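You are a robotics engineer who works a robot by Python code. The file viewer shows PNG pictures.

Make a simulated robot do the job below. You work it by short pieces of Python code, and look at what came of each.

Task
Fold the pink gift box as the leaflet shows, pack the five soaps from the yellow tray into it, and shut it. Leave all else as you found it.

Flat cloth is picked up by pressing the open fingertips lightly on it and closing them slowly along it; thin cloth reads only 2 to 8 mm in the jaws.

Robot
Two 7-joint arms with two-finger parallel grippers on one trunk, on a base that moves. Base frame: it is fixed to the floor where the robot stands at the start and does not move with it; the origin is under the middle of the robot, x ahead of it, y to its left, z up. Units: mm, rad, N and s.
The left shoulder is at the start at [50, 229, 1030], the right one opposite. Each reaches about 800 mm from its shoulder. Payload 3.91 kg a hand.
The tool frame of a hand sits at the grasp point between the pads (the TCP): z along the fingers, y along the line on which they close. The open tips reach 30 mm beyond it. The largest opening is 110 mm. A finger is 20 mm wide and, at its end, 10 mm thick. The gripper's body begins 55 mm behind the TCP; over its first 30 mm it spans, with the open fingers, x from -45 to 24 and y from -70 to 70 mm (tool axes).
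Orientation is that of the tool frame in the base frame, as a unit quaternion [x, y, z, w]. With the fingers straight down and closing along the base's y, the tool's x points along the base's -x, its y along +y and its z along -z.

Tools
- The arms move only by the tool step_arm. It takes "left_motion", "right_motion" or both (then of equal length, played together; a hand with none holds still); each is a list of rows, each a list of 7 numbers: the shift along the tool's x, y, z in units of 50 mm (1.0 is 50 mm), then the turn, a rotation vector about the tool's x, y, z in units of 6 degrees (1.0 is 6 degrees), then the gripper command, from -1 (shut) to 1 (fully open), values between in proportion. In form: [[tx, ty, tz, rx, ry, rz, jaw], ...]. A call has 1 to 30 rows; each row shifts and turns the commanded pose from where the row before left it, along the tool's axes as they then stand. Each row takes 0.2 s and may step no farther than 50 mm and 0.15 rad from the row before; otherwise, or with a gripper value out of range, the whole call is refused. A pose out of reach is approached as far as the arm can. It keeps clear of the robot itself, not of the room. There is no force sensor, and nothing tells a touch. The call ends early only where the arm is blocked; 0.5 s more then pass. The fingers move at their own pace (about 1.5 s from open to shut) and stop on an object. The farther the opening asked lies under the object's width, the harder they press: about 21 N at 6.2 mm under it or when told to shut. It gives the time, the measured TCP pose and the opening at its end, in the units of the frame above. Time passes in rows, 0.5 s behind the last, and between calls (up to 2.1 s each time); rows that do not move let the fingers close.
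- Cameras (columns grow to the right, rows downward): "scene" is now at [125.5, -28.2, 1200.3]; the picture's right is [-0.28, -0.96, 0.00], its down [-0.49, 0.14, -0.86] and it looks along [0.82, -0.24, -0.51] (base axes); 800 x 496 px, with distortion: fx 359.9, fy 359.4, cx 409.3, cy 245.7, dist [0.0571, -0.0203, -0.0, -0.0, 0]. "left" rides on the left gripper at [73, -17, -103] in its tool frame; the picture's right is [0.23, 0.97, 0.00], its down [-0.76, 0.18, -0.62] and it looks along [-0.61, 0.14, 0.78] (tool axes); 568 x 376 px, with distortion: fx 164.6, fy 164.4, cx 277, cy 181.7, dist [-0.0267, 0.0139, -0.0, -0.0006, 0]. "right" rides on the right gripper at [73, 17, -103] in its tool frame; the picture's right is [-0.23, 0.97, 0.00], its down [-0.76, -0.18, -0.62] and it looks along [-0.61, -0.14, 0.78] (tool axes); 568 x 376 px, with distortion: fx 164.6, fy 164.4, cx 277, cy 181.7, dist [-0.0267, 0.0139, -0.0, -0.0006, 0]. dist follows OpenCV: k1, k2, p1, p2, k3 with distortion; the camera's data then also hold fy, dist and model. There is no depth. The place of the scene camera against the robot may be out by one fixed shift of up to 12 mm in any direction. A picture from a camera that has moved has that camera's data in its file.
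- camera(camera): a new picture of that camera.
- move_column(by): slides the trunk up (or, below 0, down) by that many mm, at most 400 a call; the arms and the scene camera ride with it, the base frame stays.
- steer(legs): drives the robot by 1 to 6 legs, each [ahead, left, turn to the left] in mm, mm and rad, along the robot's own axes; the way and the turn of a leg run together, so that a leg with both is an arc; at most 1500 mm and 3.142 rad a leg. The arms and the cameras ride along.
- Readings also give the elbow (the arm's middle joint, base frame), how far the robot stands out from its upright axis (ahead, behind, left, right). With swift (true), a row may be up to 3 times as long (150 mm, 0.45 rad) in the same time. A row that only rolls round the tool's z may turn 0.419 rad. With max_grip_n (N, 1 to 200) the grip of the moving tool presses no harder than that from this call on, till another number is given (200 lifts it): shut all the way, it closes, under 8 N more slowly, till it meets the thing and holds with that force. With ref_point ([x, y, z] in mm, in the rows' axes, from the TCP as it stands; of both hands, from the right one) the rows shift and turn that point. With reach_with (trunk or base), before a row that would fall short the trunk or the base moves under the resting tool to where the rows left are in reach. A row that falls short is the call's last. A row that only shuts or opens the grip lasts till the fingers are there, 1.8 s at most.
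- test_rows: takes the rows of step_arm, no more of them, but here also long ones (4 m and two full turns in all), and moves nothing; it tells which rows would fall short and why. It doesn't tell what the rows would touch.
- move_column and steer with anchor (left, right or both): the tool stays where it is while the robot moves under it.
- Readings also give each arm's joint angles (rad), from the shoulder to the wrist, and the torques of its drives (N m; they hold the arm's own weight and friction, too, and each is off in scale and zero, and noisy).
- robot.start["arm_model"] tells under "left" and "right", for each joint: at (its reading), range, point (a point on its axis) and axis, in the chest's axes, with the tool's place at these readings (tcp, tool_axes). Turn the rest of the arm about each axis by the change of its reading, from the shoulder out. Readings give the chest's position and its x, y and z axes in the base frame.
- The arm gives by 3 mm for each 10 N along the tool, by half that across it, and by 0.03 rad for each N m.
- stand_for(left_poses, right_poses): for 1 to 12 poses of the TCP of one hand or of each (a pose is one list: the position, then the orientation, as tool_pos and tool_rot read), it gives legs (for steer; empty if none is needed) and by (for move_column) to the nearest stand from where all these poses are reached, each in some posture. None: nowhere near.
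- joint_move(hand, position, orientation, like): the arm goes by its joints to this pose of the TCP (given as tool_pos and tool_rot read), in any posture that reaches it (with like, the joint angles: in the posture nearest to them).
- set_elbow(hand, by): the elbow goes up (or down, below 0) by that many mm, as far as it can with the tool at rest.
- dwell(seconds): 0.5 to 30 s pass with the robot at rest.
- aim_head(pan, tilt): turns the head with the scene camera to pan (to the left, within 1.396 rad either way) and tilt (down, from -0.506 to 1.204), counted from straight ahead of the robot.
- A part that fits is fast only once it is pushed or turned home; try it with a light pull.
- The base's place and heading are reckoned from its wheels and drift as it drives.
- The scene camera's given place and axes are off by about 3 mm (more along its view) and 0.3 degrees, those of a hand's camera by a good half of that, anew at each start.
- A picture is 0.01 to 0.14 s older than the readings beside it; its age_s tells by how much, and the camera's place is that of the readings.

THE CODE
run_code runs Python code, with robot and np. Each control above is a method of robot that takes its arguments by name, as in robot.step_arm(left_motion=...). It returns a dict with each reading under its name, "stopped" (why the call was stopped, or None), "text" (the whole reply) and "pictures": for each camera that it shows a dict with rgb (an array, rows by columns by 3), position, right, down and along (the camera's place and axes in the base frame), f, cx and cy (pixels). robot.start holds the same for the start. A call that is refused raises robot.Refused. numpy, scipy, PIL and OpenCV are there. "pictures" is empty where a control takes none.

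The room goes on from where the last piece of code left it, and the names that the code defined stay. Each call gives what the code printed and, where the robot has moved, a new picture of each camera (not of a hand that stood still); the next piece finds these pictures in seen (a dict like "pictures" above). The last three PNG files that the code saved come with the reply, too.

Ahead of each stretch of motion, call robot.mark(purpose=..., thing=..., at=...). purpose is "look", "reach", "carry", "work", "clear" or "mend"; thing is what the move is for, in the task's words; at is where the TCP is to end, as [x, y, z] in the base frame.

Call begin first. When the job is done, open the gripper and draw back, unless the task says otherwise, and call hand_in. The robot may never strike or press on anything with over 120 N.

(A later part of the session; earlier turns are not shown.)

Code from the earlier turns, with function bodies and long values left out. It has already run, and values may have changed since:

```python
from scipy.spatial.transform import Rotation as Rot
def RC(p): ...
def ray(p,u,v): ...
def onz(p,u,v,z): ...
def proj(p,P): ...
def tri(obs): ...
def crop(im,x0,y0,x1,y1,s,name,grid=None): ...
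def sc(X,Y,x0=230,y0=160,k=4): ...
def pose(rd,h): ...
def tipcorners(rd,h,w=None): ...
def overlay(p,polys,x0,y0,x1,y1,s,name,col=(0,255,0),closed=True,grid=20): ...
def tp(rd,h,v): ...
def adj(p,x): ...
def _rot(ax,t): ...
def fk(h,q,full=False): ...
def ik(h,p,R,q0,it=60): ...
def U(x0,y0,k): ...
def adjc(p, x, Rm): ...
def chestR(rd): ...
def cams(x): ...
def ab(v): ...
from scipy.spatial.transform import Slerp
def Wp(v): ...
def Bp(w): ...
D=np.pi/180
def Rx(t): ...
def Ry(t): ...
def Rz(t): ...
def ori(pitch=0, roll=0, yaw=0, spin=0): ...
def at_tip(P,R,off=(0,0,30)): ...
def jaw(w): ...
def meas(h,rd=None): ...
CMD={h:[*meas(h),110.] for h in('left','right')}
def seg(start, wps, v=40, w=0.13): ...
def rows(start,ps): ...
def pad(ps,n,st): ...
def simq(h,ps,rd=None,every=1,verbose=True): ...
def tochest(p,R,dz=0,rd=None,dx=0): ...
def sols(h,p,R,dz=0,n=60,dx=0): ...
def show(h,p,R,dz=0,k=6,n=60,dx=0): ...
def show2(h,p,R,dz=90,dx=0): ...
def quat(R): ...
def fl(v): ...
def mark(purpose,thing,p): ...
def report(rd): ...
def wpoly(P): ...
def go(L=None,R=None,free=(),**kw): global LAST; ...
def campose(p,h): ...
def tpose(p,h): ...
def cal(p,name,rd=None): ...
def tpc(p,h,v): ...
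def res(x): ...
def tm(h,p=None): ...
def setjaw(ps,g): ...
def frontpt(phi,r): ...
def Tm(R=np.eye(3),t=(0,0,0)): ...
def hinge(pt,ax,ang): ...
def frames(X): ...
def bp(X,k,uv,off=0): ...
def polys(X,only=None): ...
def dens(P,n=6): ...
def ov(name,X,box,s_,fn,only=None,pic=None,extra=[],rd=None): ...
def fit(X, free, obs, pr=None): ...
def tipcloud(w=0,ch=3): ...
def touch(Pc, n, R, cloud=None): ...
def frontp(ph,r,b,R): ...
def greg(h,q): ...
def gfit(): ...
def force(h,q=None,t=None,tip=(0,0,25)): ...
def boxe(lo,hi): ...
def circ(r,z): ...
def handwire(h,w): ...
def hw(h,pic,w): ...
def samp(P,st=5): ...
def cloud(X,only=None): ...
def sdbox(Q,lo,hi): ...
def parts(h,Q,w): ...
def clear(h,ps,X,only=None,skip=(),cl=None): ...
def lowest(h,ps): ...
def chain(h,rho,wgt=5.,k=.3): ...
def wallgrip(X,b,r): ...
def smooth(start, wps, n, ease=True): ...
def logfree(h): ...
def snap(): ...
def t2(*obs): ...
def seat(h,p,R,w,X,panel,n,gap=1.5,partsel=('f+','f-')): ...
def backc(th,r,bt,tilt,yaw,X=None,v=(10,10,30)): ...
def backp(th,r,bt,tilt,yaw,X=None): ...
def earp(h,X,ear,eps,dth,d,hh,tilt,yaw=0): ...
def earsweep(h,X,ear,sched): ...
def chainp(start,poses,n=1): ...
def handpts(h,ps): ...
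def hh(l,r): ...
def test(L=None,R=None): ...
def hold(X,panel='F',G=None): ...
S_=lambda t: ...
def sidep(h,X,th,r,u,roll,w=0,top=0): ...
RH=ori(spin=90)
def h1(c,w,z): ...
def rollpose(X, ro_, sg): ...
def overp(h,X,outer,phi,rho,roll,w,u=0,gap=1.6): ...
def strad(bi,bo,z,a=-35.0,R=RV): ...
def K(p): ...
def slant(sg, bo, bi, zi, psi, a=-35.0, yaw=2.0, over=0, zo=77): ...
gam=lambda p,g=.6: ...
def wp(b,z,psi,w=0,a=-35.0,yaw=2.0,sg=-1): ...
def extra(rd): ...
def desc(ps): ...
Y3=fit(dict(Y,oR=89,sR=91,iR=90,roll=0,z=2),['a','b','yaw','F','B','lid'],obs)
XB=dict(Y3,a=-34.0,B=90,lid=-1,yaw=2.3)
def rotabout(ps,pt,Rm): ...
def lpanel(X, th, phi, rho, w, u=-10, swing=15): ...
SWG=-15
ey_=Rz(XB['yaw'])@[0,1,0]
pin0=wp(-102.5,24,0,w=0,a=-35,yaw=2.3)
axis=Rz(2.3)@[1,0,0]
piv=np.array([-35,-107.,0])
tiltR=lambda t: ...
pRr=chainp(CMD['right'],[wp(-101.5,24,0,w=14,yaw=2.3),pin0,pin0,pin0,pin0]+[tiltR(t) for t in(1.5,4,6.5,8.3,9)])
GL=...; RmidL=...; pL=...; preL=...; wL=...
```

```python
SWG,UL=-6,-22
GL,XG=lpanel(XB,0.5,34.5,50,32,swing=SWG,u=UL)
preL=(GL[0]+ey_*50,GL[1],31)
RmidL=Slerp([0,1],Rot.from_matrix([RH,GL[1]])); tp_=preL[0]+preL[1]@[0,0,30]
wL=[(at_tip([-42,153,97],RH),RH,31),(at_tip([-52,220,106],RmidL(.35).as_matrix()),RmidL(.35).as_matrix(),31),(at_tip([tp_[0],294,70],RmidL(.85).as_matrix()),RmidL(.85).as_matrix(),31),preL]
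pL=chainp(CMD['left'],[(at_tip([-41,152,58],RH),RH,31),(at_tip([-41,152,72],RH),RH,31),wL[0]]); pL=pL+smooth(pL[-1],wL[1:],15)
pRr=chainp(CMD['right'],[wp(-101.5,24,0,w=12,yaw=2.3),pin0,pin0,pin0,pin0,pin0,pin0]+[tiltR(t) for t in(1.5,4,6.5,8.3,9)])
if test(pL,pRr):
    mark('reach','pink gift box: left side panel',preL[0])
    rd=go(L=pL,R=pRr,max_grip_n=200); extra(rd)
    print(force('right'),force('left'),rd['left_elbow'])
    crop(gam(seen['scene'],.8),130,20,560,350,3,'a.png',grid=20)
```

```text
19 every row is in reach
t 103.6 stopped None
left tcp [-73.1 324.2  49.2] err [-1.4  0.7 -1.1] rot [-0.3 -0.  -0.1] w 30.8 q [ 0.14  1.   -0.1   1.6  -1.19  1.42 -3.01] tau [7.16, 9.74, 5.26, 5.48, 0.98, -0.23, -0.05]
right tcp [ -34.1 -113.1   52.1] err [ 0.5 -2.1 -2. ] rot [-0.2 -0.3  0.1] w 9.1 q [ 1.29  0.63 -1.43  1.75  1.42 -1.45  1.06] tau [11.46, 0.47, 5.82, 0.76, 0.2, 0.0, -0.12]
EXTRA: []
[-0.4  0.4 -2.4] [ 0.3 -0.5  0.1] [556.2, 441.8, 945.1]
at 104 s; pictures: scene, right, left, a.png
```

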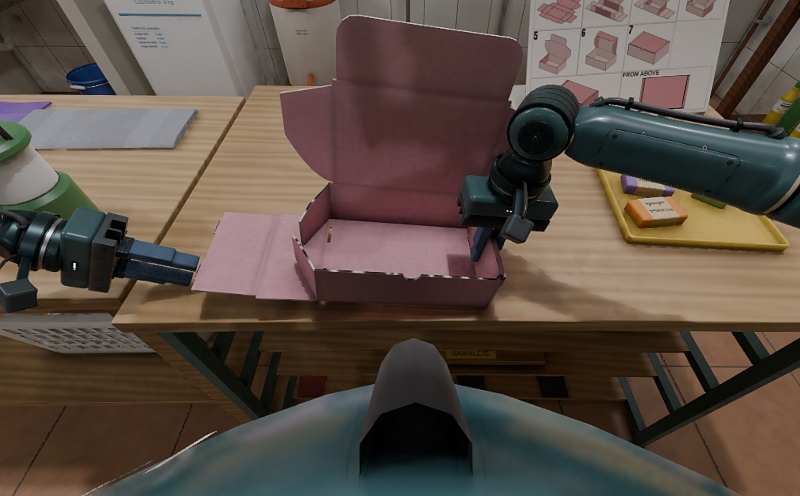

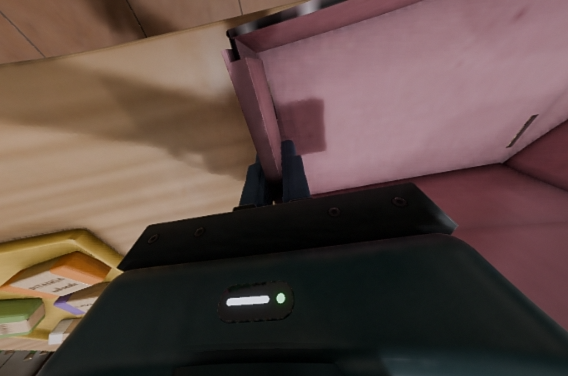

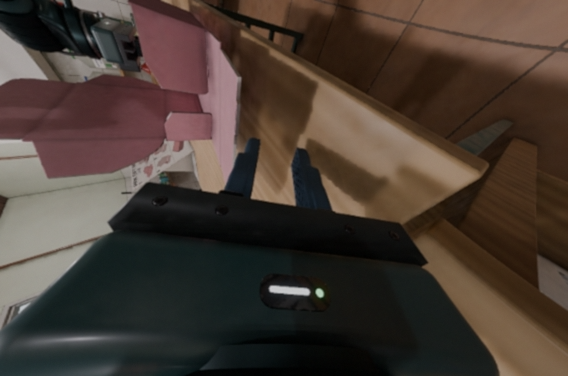

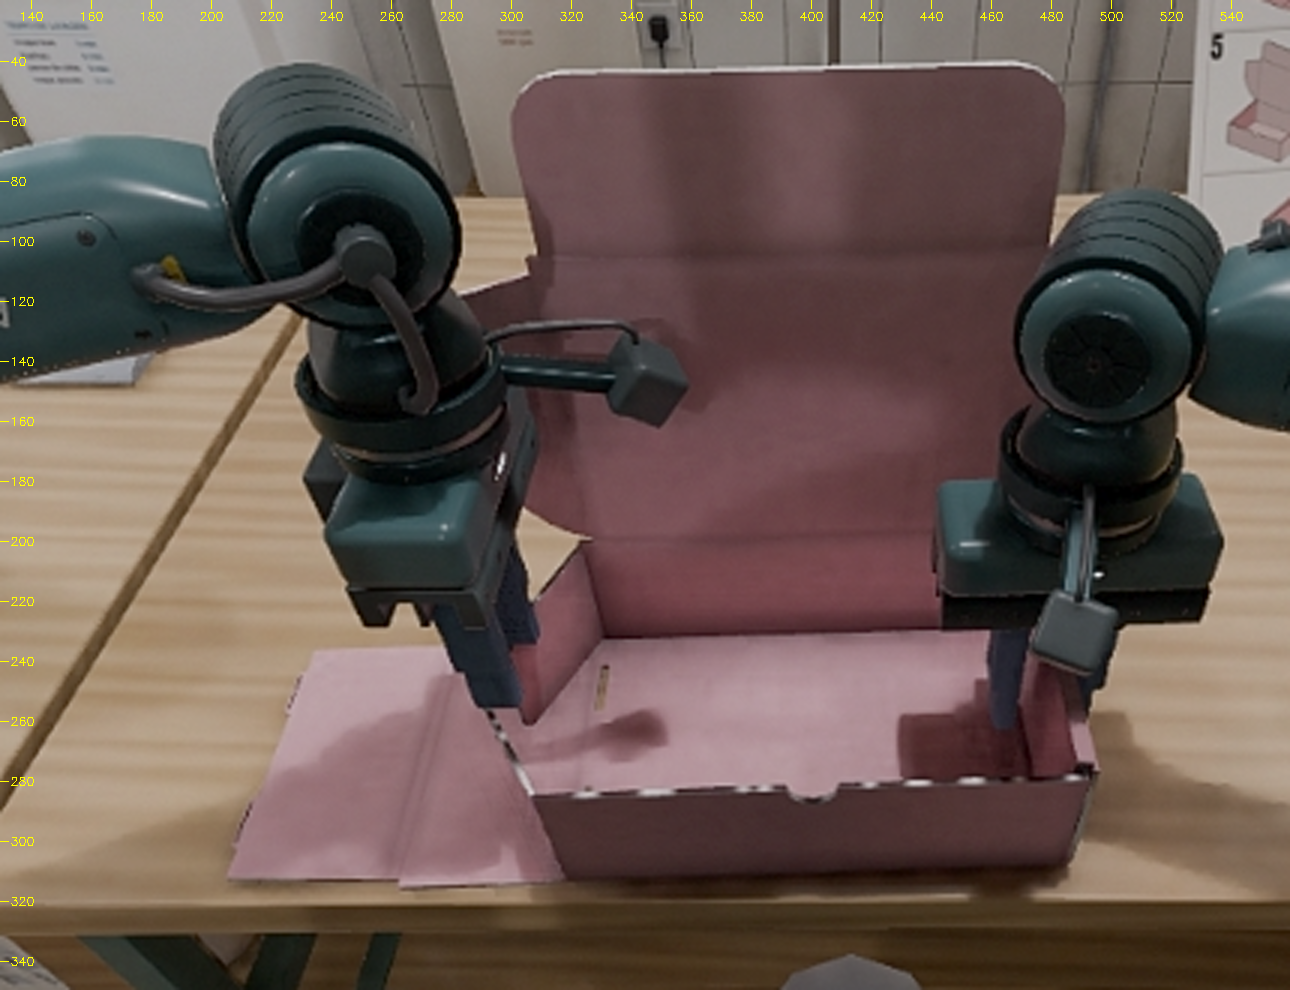

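```python
P6=snap()
crop(gam(P6['scene'],.8),130,10,560,330,3,'a.png',grid=20)
crop(gam(P6['left'],.7),100,0,340,220,5,'b.png',grid=20)
```

```text
at 104 s; pictures: a.png, b.png
```

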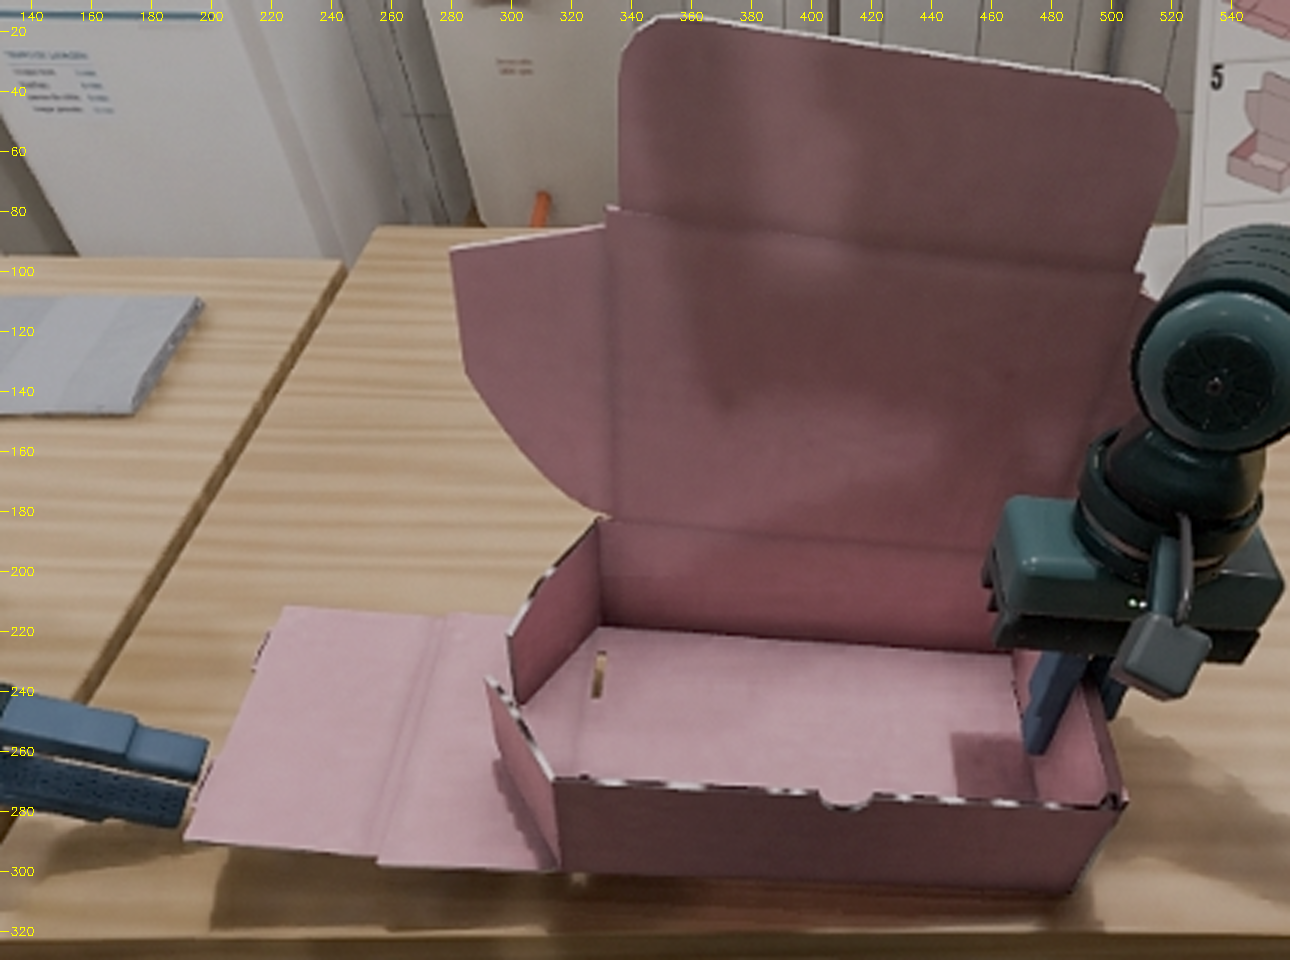

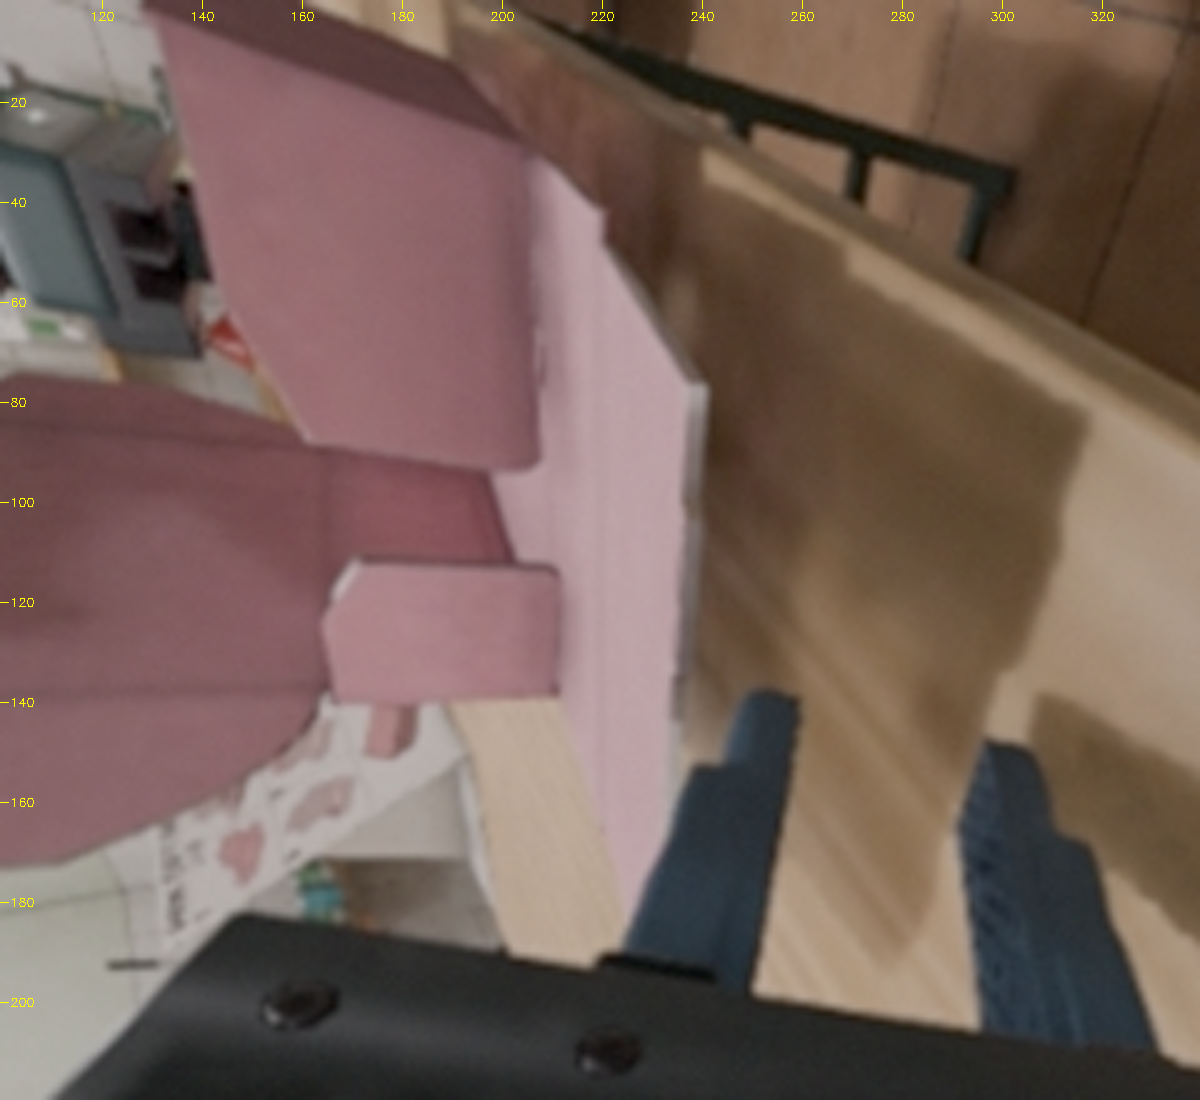

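```python
cS=cal(P6['scene'],'scene'); cL=cal(P6['left'],'left'); uS=U(130,10,3); uL=U(100,0,5)
pp={'panel end front':((185,838),(697,385)),'hinge front':((377,862),(600,213)),'eF tip top':((487,680),(310,440)),'eB tip top':((508,636),(358,562)),'eB tip bot':((515,703),(556,570)),'F top left':((555,778),(152,12)),'F bot left':((557,868),(528,150)),'B top left':((598,520),(330,700)),'B bot left':((603,626),(558,696))}
for k,(s1_,l1_) in pp.items(): print(k,t2((cS,*uS(*s1_)),(cL,*uL(*l1_))))
obs=[(cS,'F',(-149.5,115.5),uS(555,778)),(cS,'F',(-149.5,-115.5),uS(1108,808)),(cS,'base',(-77.5,117),uS(557,868)),(cS,'iL',(-71,269),uS(185,838)),(cS,'iL',(71,269),uS(285,606)),(cS,'base',(76,114.5),uS(603,626)),(cS,'lid',(150,108),uS(612,518)),(cS,'lid',(298,108),uS(608,208)),(cS,'lid',(298,-108),uS(1143,274)),
(cL,'iL',(-71,269),uL(697,385)),(cL,'oL',(-76.5,191.5),uL(600,213)),(cL,'F',(-149.5,115.5),uL(152,12)),(cL,'eFL',(-131,188),uL(310,440)),(cL,'eBL',(131,188),uL(358,562)),(cL,'eBL',(80,188),uL(556,570)),(cS,'eFL',(-131,188),uS(487,680)),(cS,'eBL',(131,188),uS(508,636)),(cS,'eBL',(80,188),uS(515,703))]
X9=fit(dict(XB,roll=8,z=18),['a','b','z','yaw','roll','F','B','lid','oL','eFL','eBL'],obs)
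print('end',bp(X9,'iL',(-22,269)).round(1))
```

```text
panel end front (array([-116.7,  270.3,   59.9]), [array([-0.1,  1.1]), array([-1.2,  1.7])])
hinge front (array([-120.2,  195. ,   46.6]), [array([-0.1,  1. ]), array([-0.7,  1.3])])
eF tip top (array([-60.1, 148.9,  97.9]), [array([0. , 0.1]), array([-0.1,  0.1])])
eB tip top (array([-29.1, 147.2,  93.4]), [array([0.1, 0.2]), array([-0.1,  0.1])])
eB tip bot (array([-28.2, 155.1,  45.1]), [array([0.2, 0.9]), array([-0.5,  0.7])])
F top left (array([-120.4,  107.9,  104.5]), [array([0.1, 1.6]), array([-0.9,  1.8])])
F bot left (array([-116.8,  121.1,   37.4]), [array([-0. ,  0.4]), array([-0.2,  0.5])])
B top left (array([ 35.8, 113.8, 107.2]), [array([0.1, 0.3]), array([-0.2,  0.2])])
B bot left (array([ 36.9, 123.8,  35.6]), [array([-0. , -0.1]), array([ 0. , -0.1])])
{'a': np.float64(-33.3), 'b': np.float64(9.2), 'z': np.float64(16.9), 'yaw': np.float64(2.9), 'roll': np.float64(8.9), 'F': np.float64(86.2), 'B': np.float64(89.1), 'lid': np.float64(-0.8), 'oL': np.float64(0.5), 'eFL': np.float64(59.4), 'eBL': np.float64(64.1)} res [-0.2  1.2  3.9  1.1  0.6  1.3 -0.8  2.  -0.8  0.9 -1.3  0.4 -0.3  0.1  0.2 -0.2 -0.9  0.7 -0.4  0.3 -1.4  2.  -2.6  0.9  1.   1.2  0.1  1.4  0.8  0.3 -0.4
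 -0.   0.6 -0.8  0.8  1.9]
end [-68.8 273.4  59.7]
at 104 s; pictures: none, as the robot has not moved
```

```python
XB=dict(X9,roll=0,z=2,a=-33.5,b=11.0,yaw=2.7,oL=0.5)
GL,XG=lpanel(XB,0.5,34.5,50,0,swing=SWG,u=UL)
ey_=Rz(XB['yaw'])@[0,1,0]; ez=np.array([0,0,1.])
Lw=lambda d,dz,w:(GL[0]+ey_*d+ez*dz,GL[1],w)
pL=chainp(CMD['left'],[Lw(49,5,31),Lw(42,7,31),Lw(26,5,31),Lw(10,3,31),Lw(2,1,31),Lw(0,0,20),Lw(0,0,8),Lw(0,0,0),Lw(0,0,0)])
def earR(bb,z,tau,w,X=None,da=-1.5):
    X=X or XB; R=ori(roll=tau,yaw=X['yaw'],spin=90); p=bp(X,'base',(da,bb)); p[2]=z
    return (at_tip(p,R),R,w)
pRr=chainp(CMD['right'],[tiltR(t) for t in(7,5.5,5,4,2.5,1,0)]+[wp(-102.5,24,0,w=12,yaw=2.3),wp(-101,28,0,w=26,yaw=2.3),wp(-99,58,0,w=32,yaw=2.3)])
E0=earR(135,84,0,76); sl=Slerp([0,1],Rot.from_matrix([pin0[1],E0[1]]))
wR=[(at_tip([-36,-92,92],pin0[1]),pin0[1],38),(at_tip([-40,-20,108],sl(.35).as_matrix()),sl(.35).as_matrix(),55),(at_tip([-42,105,102],sl(.88).as_matrix()),sl(.88).as_matrix(),72),E0]
tail=smooth(pRr[-1],wR,14)
for ps in tail: print(desc(ps)[0],round(ps[2]),clear('right',ps,XG)[:2],hh(GL,ps))
pRr=pRr+tail
ok=test(pL,pRr); _=simq('right',pRr,every=6)
```

```text
[-36.1, -91.2, 92.6] 38 [(16.8, 'f-', 'oR'), (16.8, 'f-', 'sR')] 307
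[-37.2, -78.2, 99.5] 42 [(23.5, 'f-', 'iR'), (23.5, 'f-', 'oR')] 297
[-38.3, -60.4, 104.4] 46 [(29.3, 'f-', 'iR'), (29.3, 'f-', 'sR')] 277
[-39.3, -39.7, 107.2] 51 [(39.4, 'body', 'lid'), (40.1, 'body', 'tk')] 256
[-40.0, -18.6, 108.0] 55 [(38.9, 'body', 'lid'), (39.6, 'body', 'tk')] 235
[-40.6, 1.5, 107.8] 58 [(34.6, 'body', 'lid'), (35.5, 'body', 'tk')] 217
[-41.0, 21.3, 107.4] 61 [(30.7, 'body', 'lid'), (31.6, 'body', 'tk')] 200
[-41.4, 40.7, 106.6] 64 [(28.0, 'body', 'lid'), (28.9, 'body', 'tk')] 184
[-41.7, 59.7, 105.5] 66 [(26.4, 'body', 'lid'), (27.3, 'body', 'tk')] 170
[-41.9, 78.0, 104.2] 69 [(25.6, 'body', 'lid'), (26.6, 'body', 'tk')] 156
[-42.0, 95.0, 102.9] 71 [(25.6, 'body', 'lid'), (26.5, 'body', 'tk')] 144
[-42.0, 110.5, 101.0] 73 [(26.3, 'body', 'fL'), (26.4, 'body', 'lid')] 133
[-41.8, 124.9, 95.0] 74 [(24.1, 'f+', 'eFL'), (26.9, 'f-', 'eBL')] 120
[-41.5, 136.8, 88.7] 75 [(17.1, 'f+', 'eFL'), (18.5, 'f-', 'eBL')] 108
[-41.4, 145.8, 84.0] 76 [(12.4, 'f+', 'eFL'), (13.7, 'f-', 'eBL')] 99
25 every row is in reach
0 [ 1.31  0.61 -1.44  1.74  1.41 -1.48  1.08] 0.001 elbow [ 307. -390.  -67.] wrist [ 456. -129.  -67.]
6 [ 1.35  0.53 -1.49  1.71  1.37 -1.57  1.14] 0.0 elbow [ 321. -368.  -60.] wrist [455. -99. -66.]
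12 [ 1.48  0.41 -1.42  1.68  1.5  -1.7   0.95] 0.0 elbow [ 342. -334.  -22.] wrist [452. -57.  15.]
18 [ 1.52  0.04 -1.45  1.38  1.5  -1.67  0.18] 0.0 elbow [ 360. -222.  -14.] wrist [449.  63.  16.]
24 [ 1.51 -0.25 -1.5   1.03  1.47 -1.62 -0.34] 0.0 elbow [ 345. -132.  -17.] wrist [450. 150.  -6.]
at 104 s; pictures: scene
```

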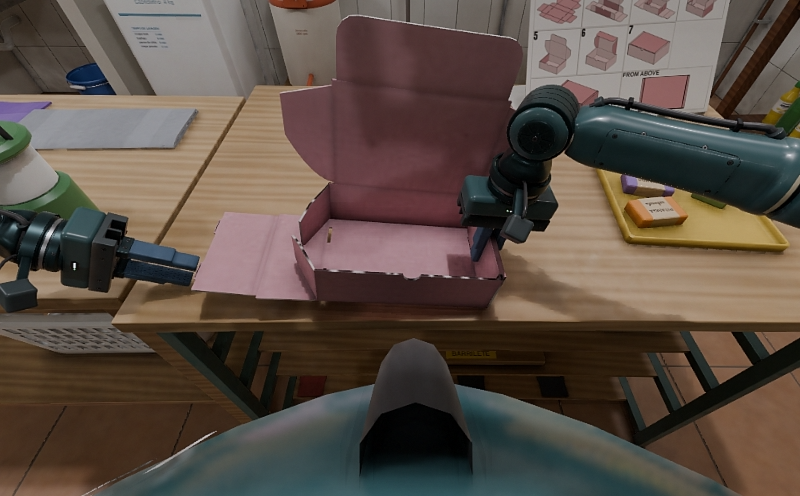

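```python
mark('reach','pink gift box: left side panel',GL[0])
rd=go(L=pL,R=pRr[:7]+[pRr[6],pRr[7]]); extra(rd)
print(force('right'),force('left'))
P6=snap()
crop(gam(P6['scene'],.8),130,10,560,330,3,'a.png',grid=20)
crop(gam(P6['left'],.7),100,0,340,220,5,'b.png',grid=20)
```

```text
t 106.3 stopped None
left tcp [-70.  273.   50.1] err [ 1.   0.8 -0.2] rot [-0.6  0.1 -0.2] w 2.7 q [ 0.16  0.96 -0.17  1.73 -1.25  1.32 -2.89] tau [6.48, 8.59, 5.57, 4.6, 0.3, -0.16, -0.06]
right tcp [ -36.3 -102.8   52.6] err [-1.3 -0.3 -1.4] rot [ 0.1 -0.1 -0.1] w 12.9 q [ 1.34  0.53 -1.48  1.72  1.37 -1.57  1.14] tau [13.82, 1.26, 6.32, 0.55, -0.15, -0.65, -0.1]
EXTRA: []
[-0.3 -2.9  1.7] [ 0.1  2.4 -1.4]
at 106 s; pictures: scene, right, left, a.png, b.png
```

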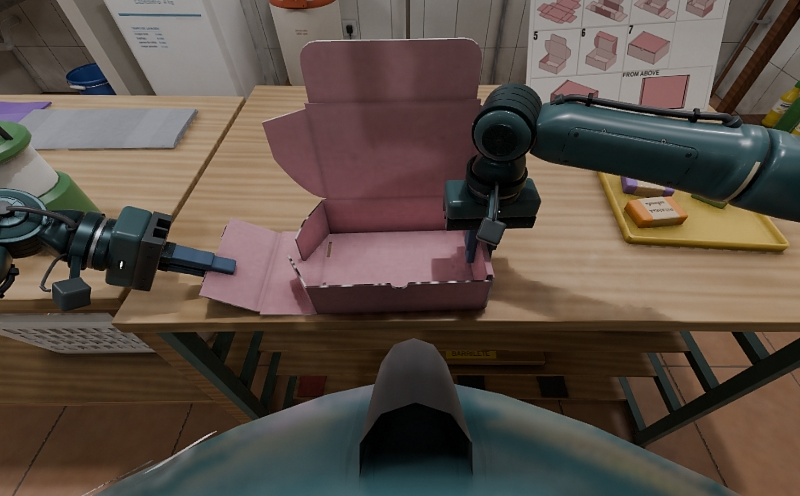

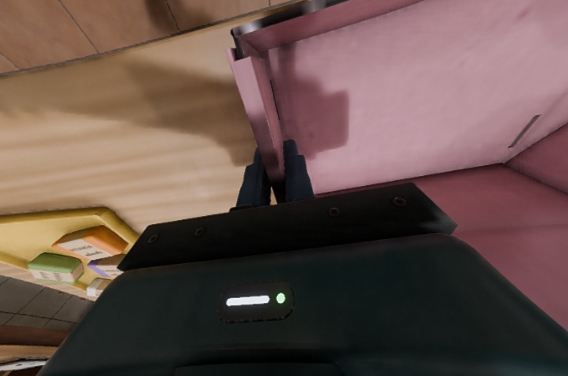

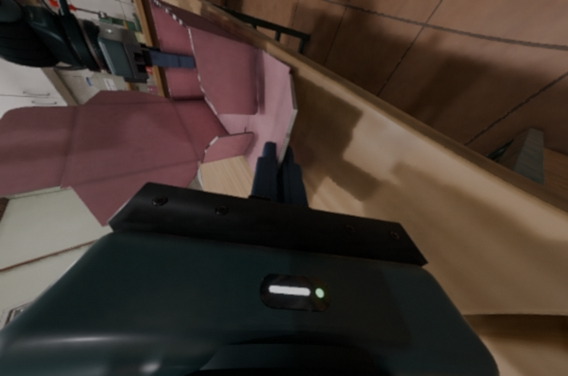

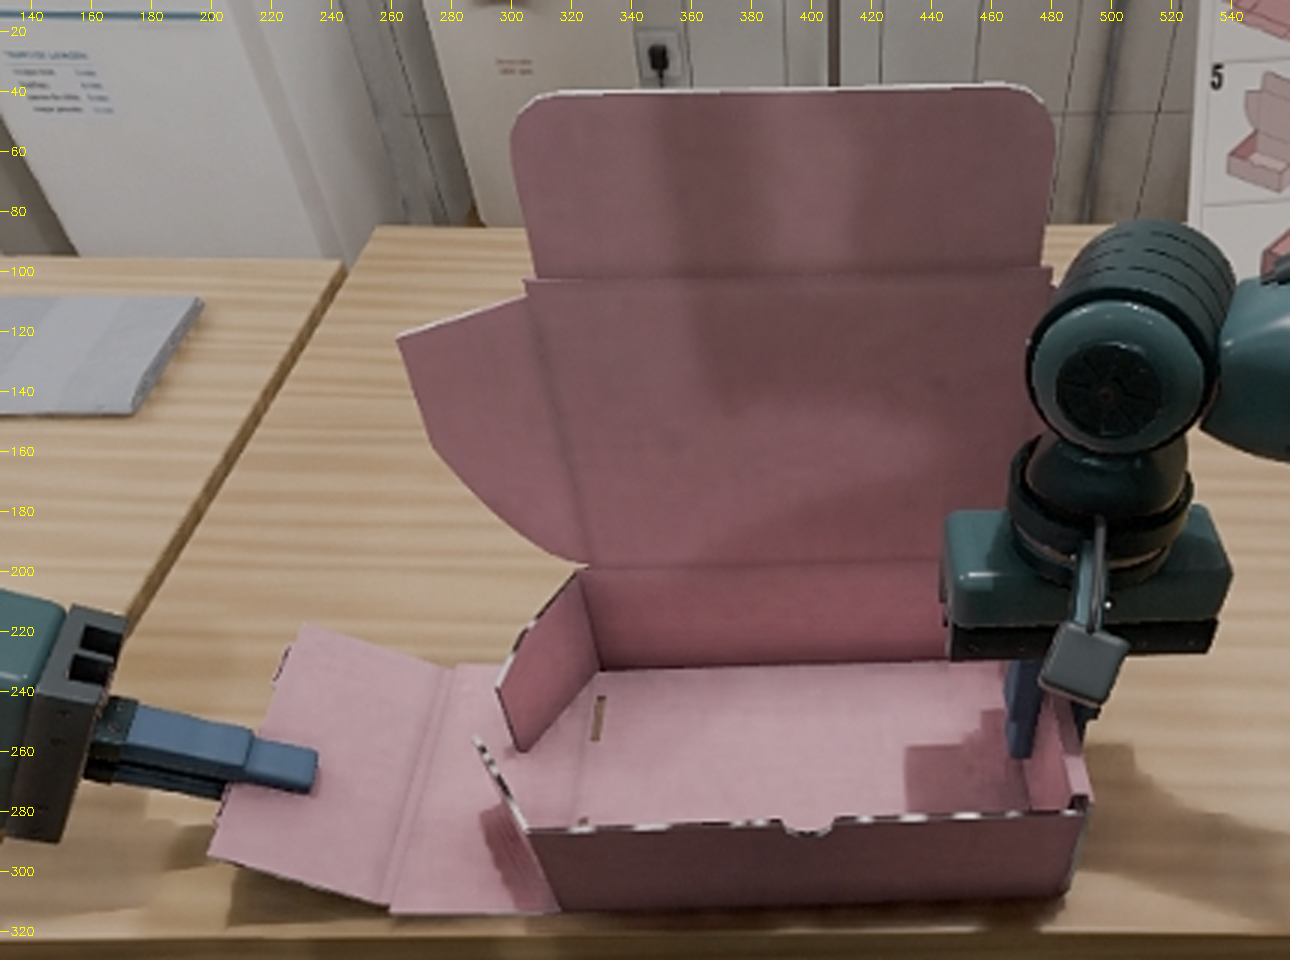

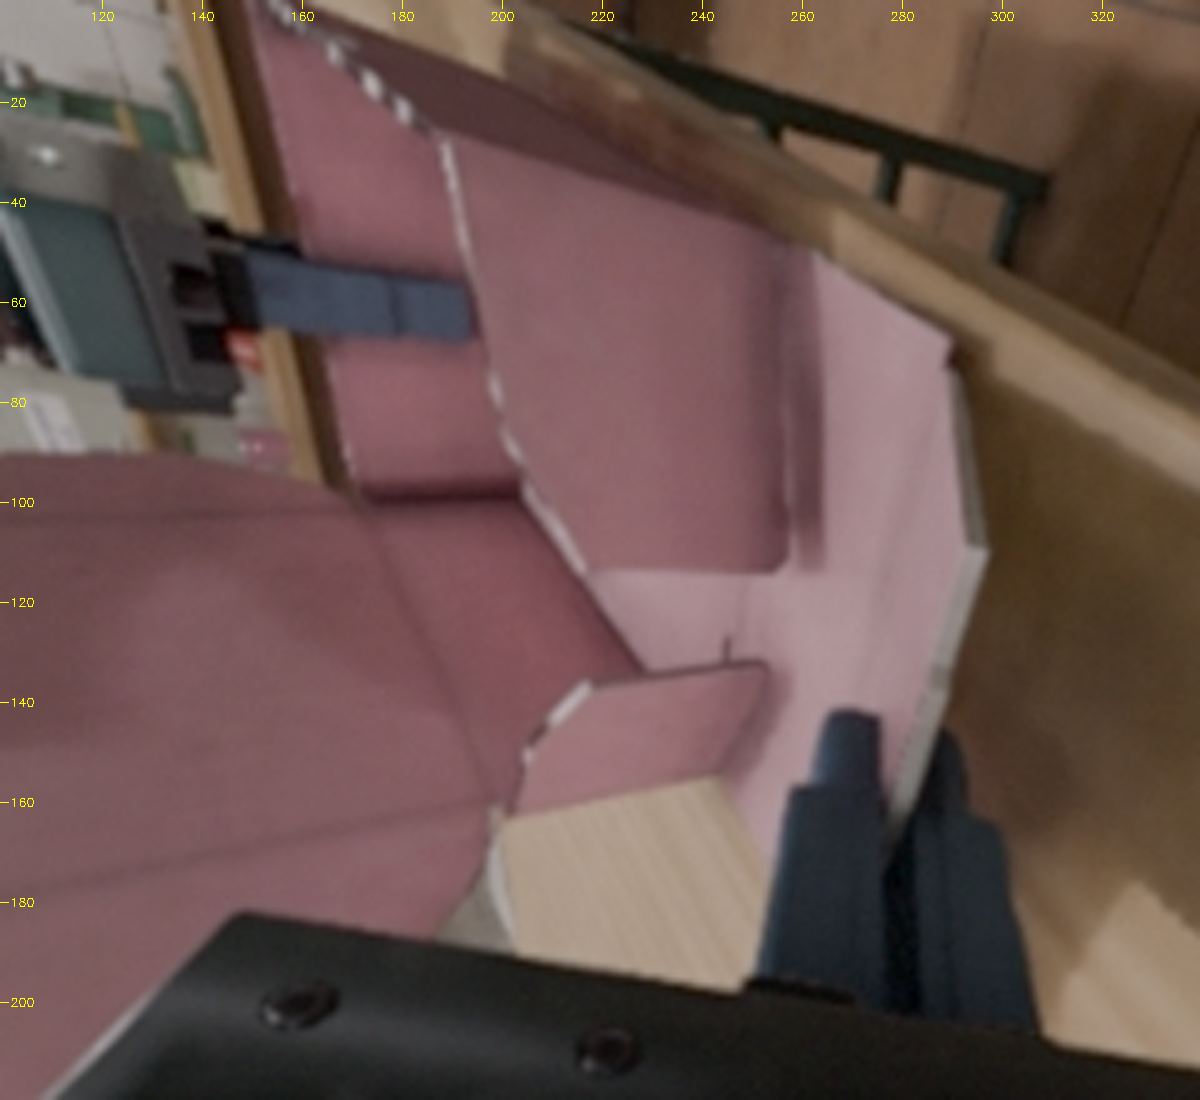

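```python
cS=cal(P6['scene'],'scene'); cL=cal(P6['left'],'left'); uS=U(130,10,3); uL=U(100,0,5)
pp={'panel end front':((208,854),(978,550)),'hinge front':((390,912),(950,345)),'eF tip top':((475,738),(585,572)),'eB tip top':((497,690),(588,685)),'eB tip bot':((520,750),(766,663)),'F top left':((528,829),(445,142)),'B top left':((580,570),(505,812)),'B bot left':((600,670),(718,778)),'eB chamfer':((522,632),(528,755))}
for k,(s1_,l1_) in pp.items(): print(k,t2((cS,*uS(*s1_)),(cL,*uL(*l1_))))
obs=[(cS,'F',(-149.5,115.5),uS(528,829)),(cS,'F',(-149.5,-115.5),uS(1085,812)),(cS,'iL',(-71,269),uS(208,854)),(cS,'iL',(71,269),uS(303,625)),(cS,'base',(76,114.5),uS(600,670)),(cS,'lid',(150,108),uS(588,566)),(cS,'lid',(298,108),uS(525,281)),(cS,'lid',(298,-108),uS(1051,268)),
(cL,'iL',(-71,269),uL(978,550)),(cL,'oL',(-76.5,191.5),uL(950,345)),(cS,'oL',(-76.5,191.5),uS(390,912)),(cL,'F',(-149.5,115.5),uL(445,142)),(cL,'eFL',(-131,188),uL(585,572)),(cL,'eBL',(131,188),uL(588,685)),(cL,'eBL',(80,188),uL(766,663)),(cS,'eFL',(-131,188),uS(475,738)),(cS,'eBL',(131,188),uS(497,690)),(cS,'eBL',(80,188),uS(520,750))]
XC=fit(dict(XG),['a','b','z','yaw','F','B','lid','oL','iL','eFL','eBL'],obs)
for k,u in(('eFL',-145),('eBL',145)): print(k,[bp(XC,k,(u,115.5+s_)).round(1) for s_ in(30,40,47)])
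ov('left',XC,(100,0,340,220),5,'b.png',pic=P6['left'])
```

```text
panel end front (array([-115.6,  266.3,   47.9]), [array([-0.1,  0.4]), array([-0.6,  0.7])])
hinge front (array([-119.6,  201.5,    7.1]), [array([ 0. , -0.1]), array([ 0.1, -0.2])])
eF tip top (array([-59.2, 164.1,  59. ]), [array([-0.1, -0.5]), array([ 0.4, -0.5])])
eB tip top (array([-28. , 161.1,  57.4]), [array([-0.2, -0.6]), array([ 0.4, -0.6])])
eB tip bot (array([-27.5, 160.9,   9. ]), [array([0. , 0.4]), array([-0.3,  0.3])])
F top left (array([-119.8,  125.6,   71.2]), [array([-0. ,  0.5]), array([-0.4,  0.7])])
B top left (array([ 38.9, 129.3,  73.6]), [array([-0.1, -0.3]), array([ 0.2, -0.2])])
B bot left (array([ 38. , 131.5,   1.7]), [array([-0.2, -0.8]), array([ 0.4, -0.6])])
eB chamfer (array([ -1.4, 151.7,  70.4]), [array([-0.3, -0.8]), array([ 0.5, -0.7])])
{'a': np.float64(-33.7), 'b': np.float64(13.7), 'z': np.float64(0.4), 'yaw': np.float64(2.6), 'F': np.float64(86.6), 'B': np.float64(87.0), 'lid': np.float64(0.7), 'oL': np.float64(4.7), 'iL': np.float64(11.6), 'eFL': np.float64(60.6), 'eBL': np.float64(64.9)} res [-0.1  0.6  0.2 -0.6 -0.6  0.8 -0.4 -0.7 -0.2  0.2  0.4 -0.1 -0.1 -0.3  0.1  0.2 -0.1  0.1  0.4  0.8  0.5 -0.4 -1.9 -0.9  1.7  0.2  0.4  0.8  1.4 -0.5  0.5
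 -0.4  0.6 -1.8  0.6  1.8]
eFL [array([-95. , 141.3,  69.3]), array([-86.5, 146.6,  69.8]), array([-80.6, 150.3,  70.2])]
eBL [array([ 14.4, 144.3,  69.2]), array([  5.2, 148.1,  69.7]), array([ -1.3, 150.8,  70. ])]
at 106 s; pictures: b.png
```

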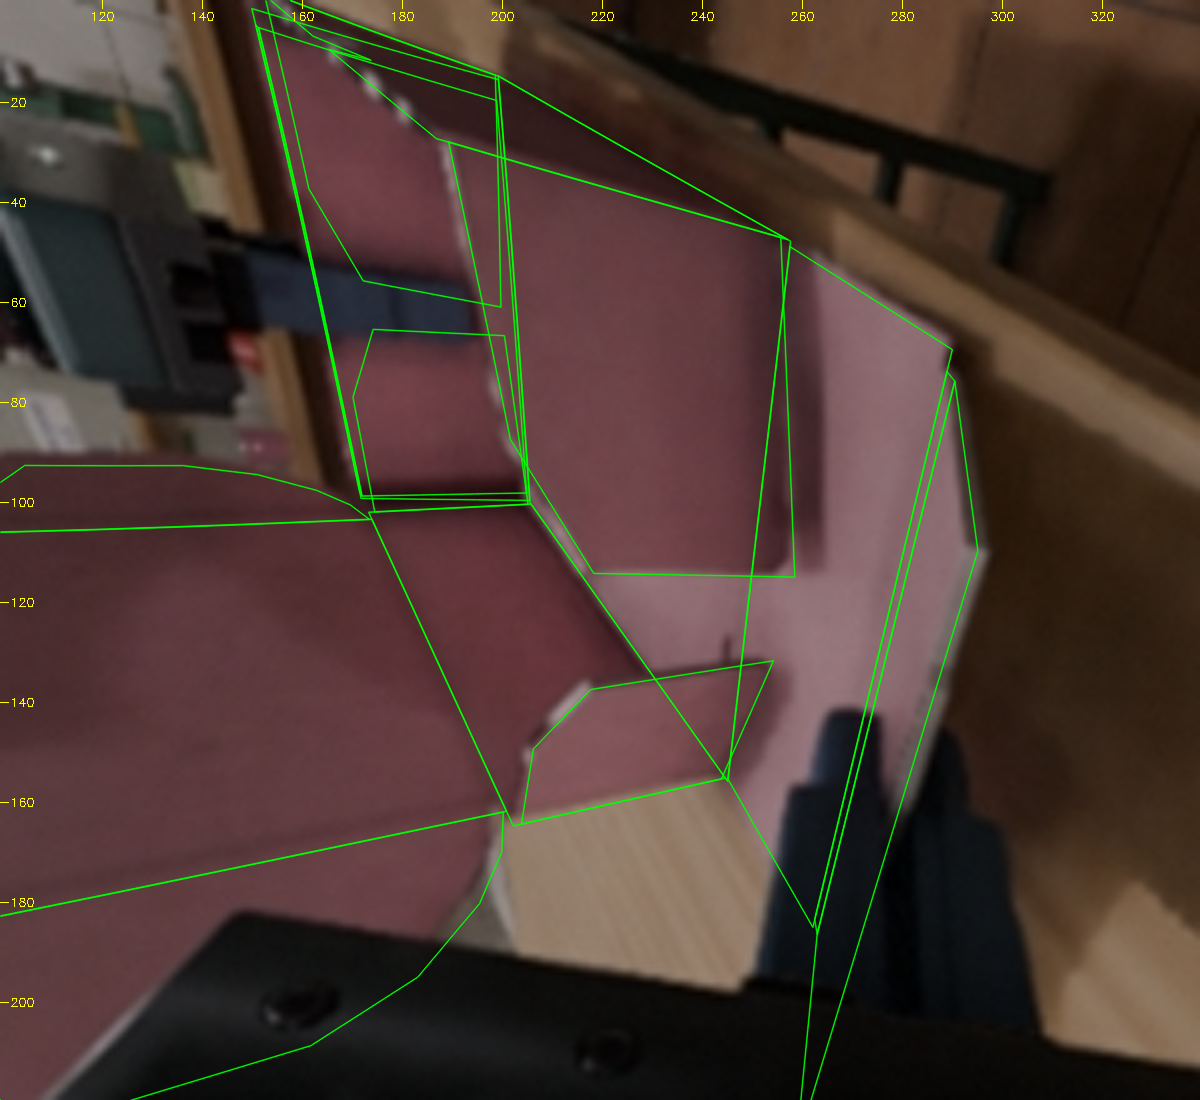

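```python
XB=dict(XC,z=1.6,a=-33.7,b=13.7)
E0=earR(134,80,0,78,da=-1.0); E1=earR(134,67.5,0,78,da=-1.0)
print(desc(E1))
head_=chainp(CMD['right'],[wp(-101,30,0,w=26,yaw=2.3),wp(-99,60,0,w=32,yaw=2.3)])
sl=Slerp([0,1],Rot.from_matrix([pin0[1],E0[1]]))
wR=[(at_tip([-36,-92,92],pin0[1]),pin0[1],38),(at_tip([-40,-20,108],sl(.35).as_matrix()),sl(.35).as_matrix(),55),(at_tip([-41,108,100],sl(.9).as_matrix()),sl(.9).as_matrix(),78),E0]
pRr=head_+smooth(head_[-1],wR,14); pRr+=chainp(pRr[-1],[earR(134,72,0,78,da=-1.0),E1])
if test(None,pRr):
    mark('reach','pink gift box: left ears',E1[0])
    rd=go(R=pRr); extra(rd); print(force('right'),force('left'))
    P6=snap()
    crop(gam(P6['scene'],.8),130,10,560,330,3,'a.png',grid=20)
    crop(gam(P6['left'],.7),100,0,340,220,5,'b.png',grid=20)
    crop(gam(P6['right'],.7),120,0,440,220,4,'c.png',grid=20)
```

```text
([-40.8, 147.5, 67.5], 'roll', np.float64(0.0), 'w', 78)
19 every row is in reach
t 110.5 stopped None
left tcp [-70.  273.4  49.9] err [ 1.   1.3 -0.4] rot [-0.3 -0.1  0.1] w 2.6 q [ 0.16  0.96 -0.17  1.72 -1.26  1.32 -2.89] tau [5.67, 7.52, 4.96, 5.3, 0.72, -0.06, -0.13]
right tcp [-41.6 147.9 101.2] err [-0.8  0.4  3.7] rot [0.  0.3 0.1] w 77.6 q [ 1.47 -0.26 -1.5   1.01  1.44 -1.6  -0.34] tau [8.05, 0.45, 1.77, 0.7, -0.04, -0.44, -0.04]
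EXTRA: []
[ -0.6  -1.7 -13.4] [-0.4 -0.6 -1.6]
at 111 s; pictures: scene, right, a.png, b.png, c.png
```

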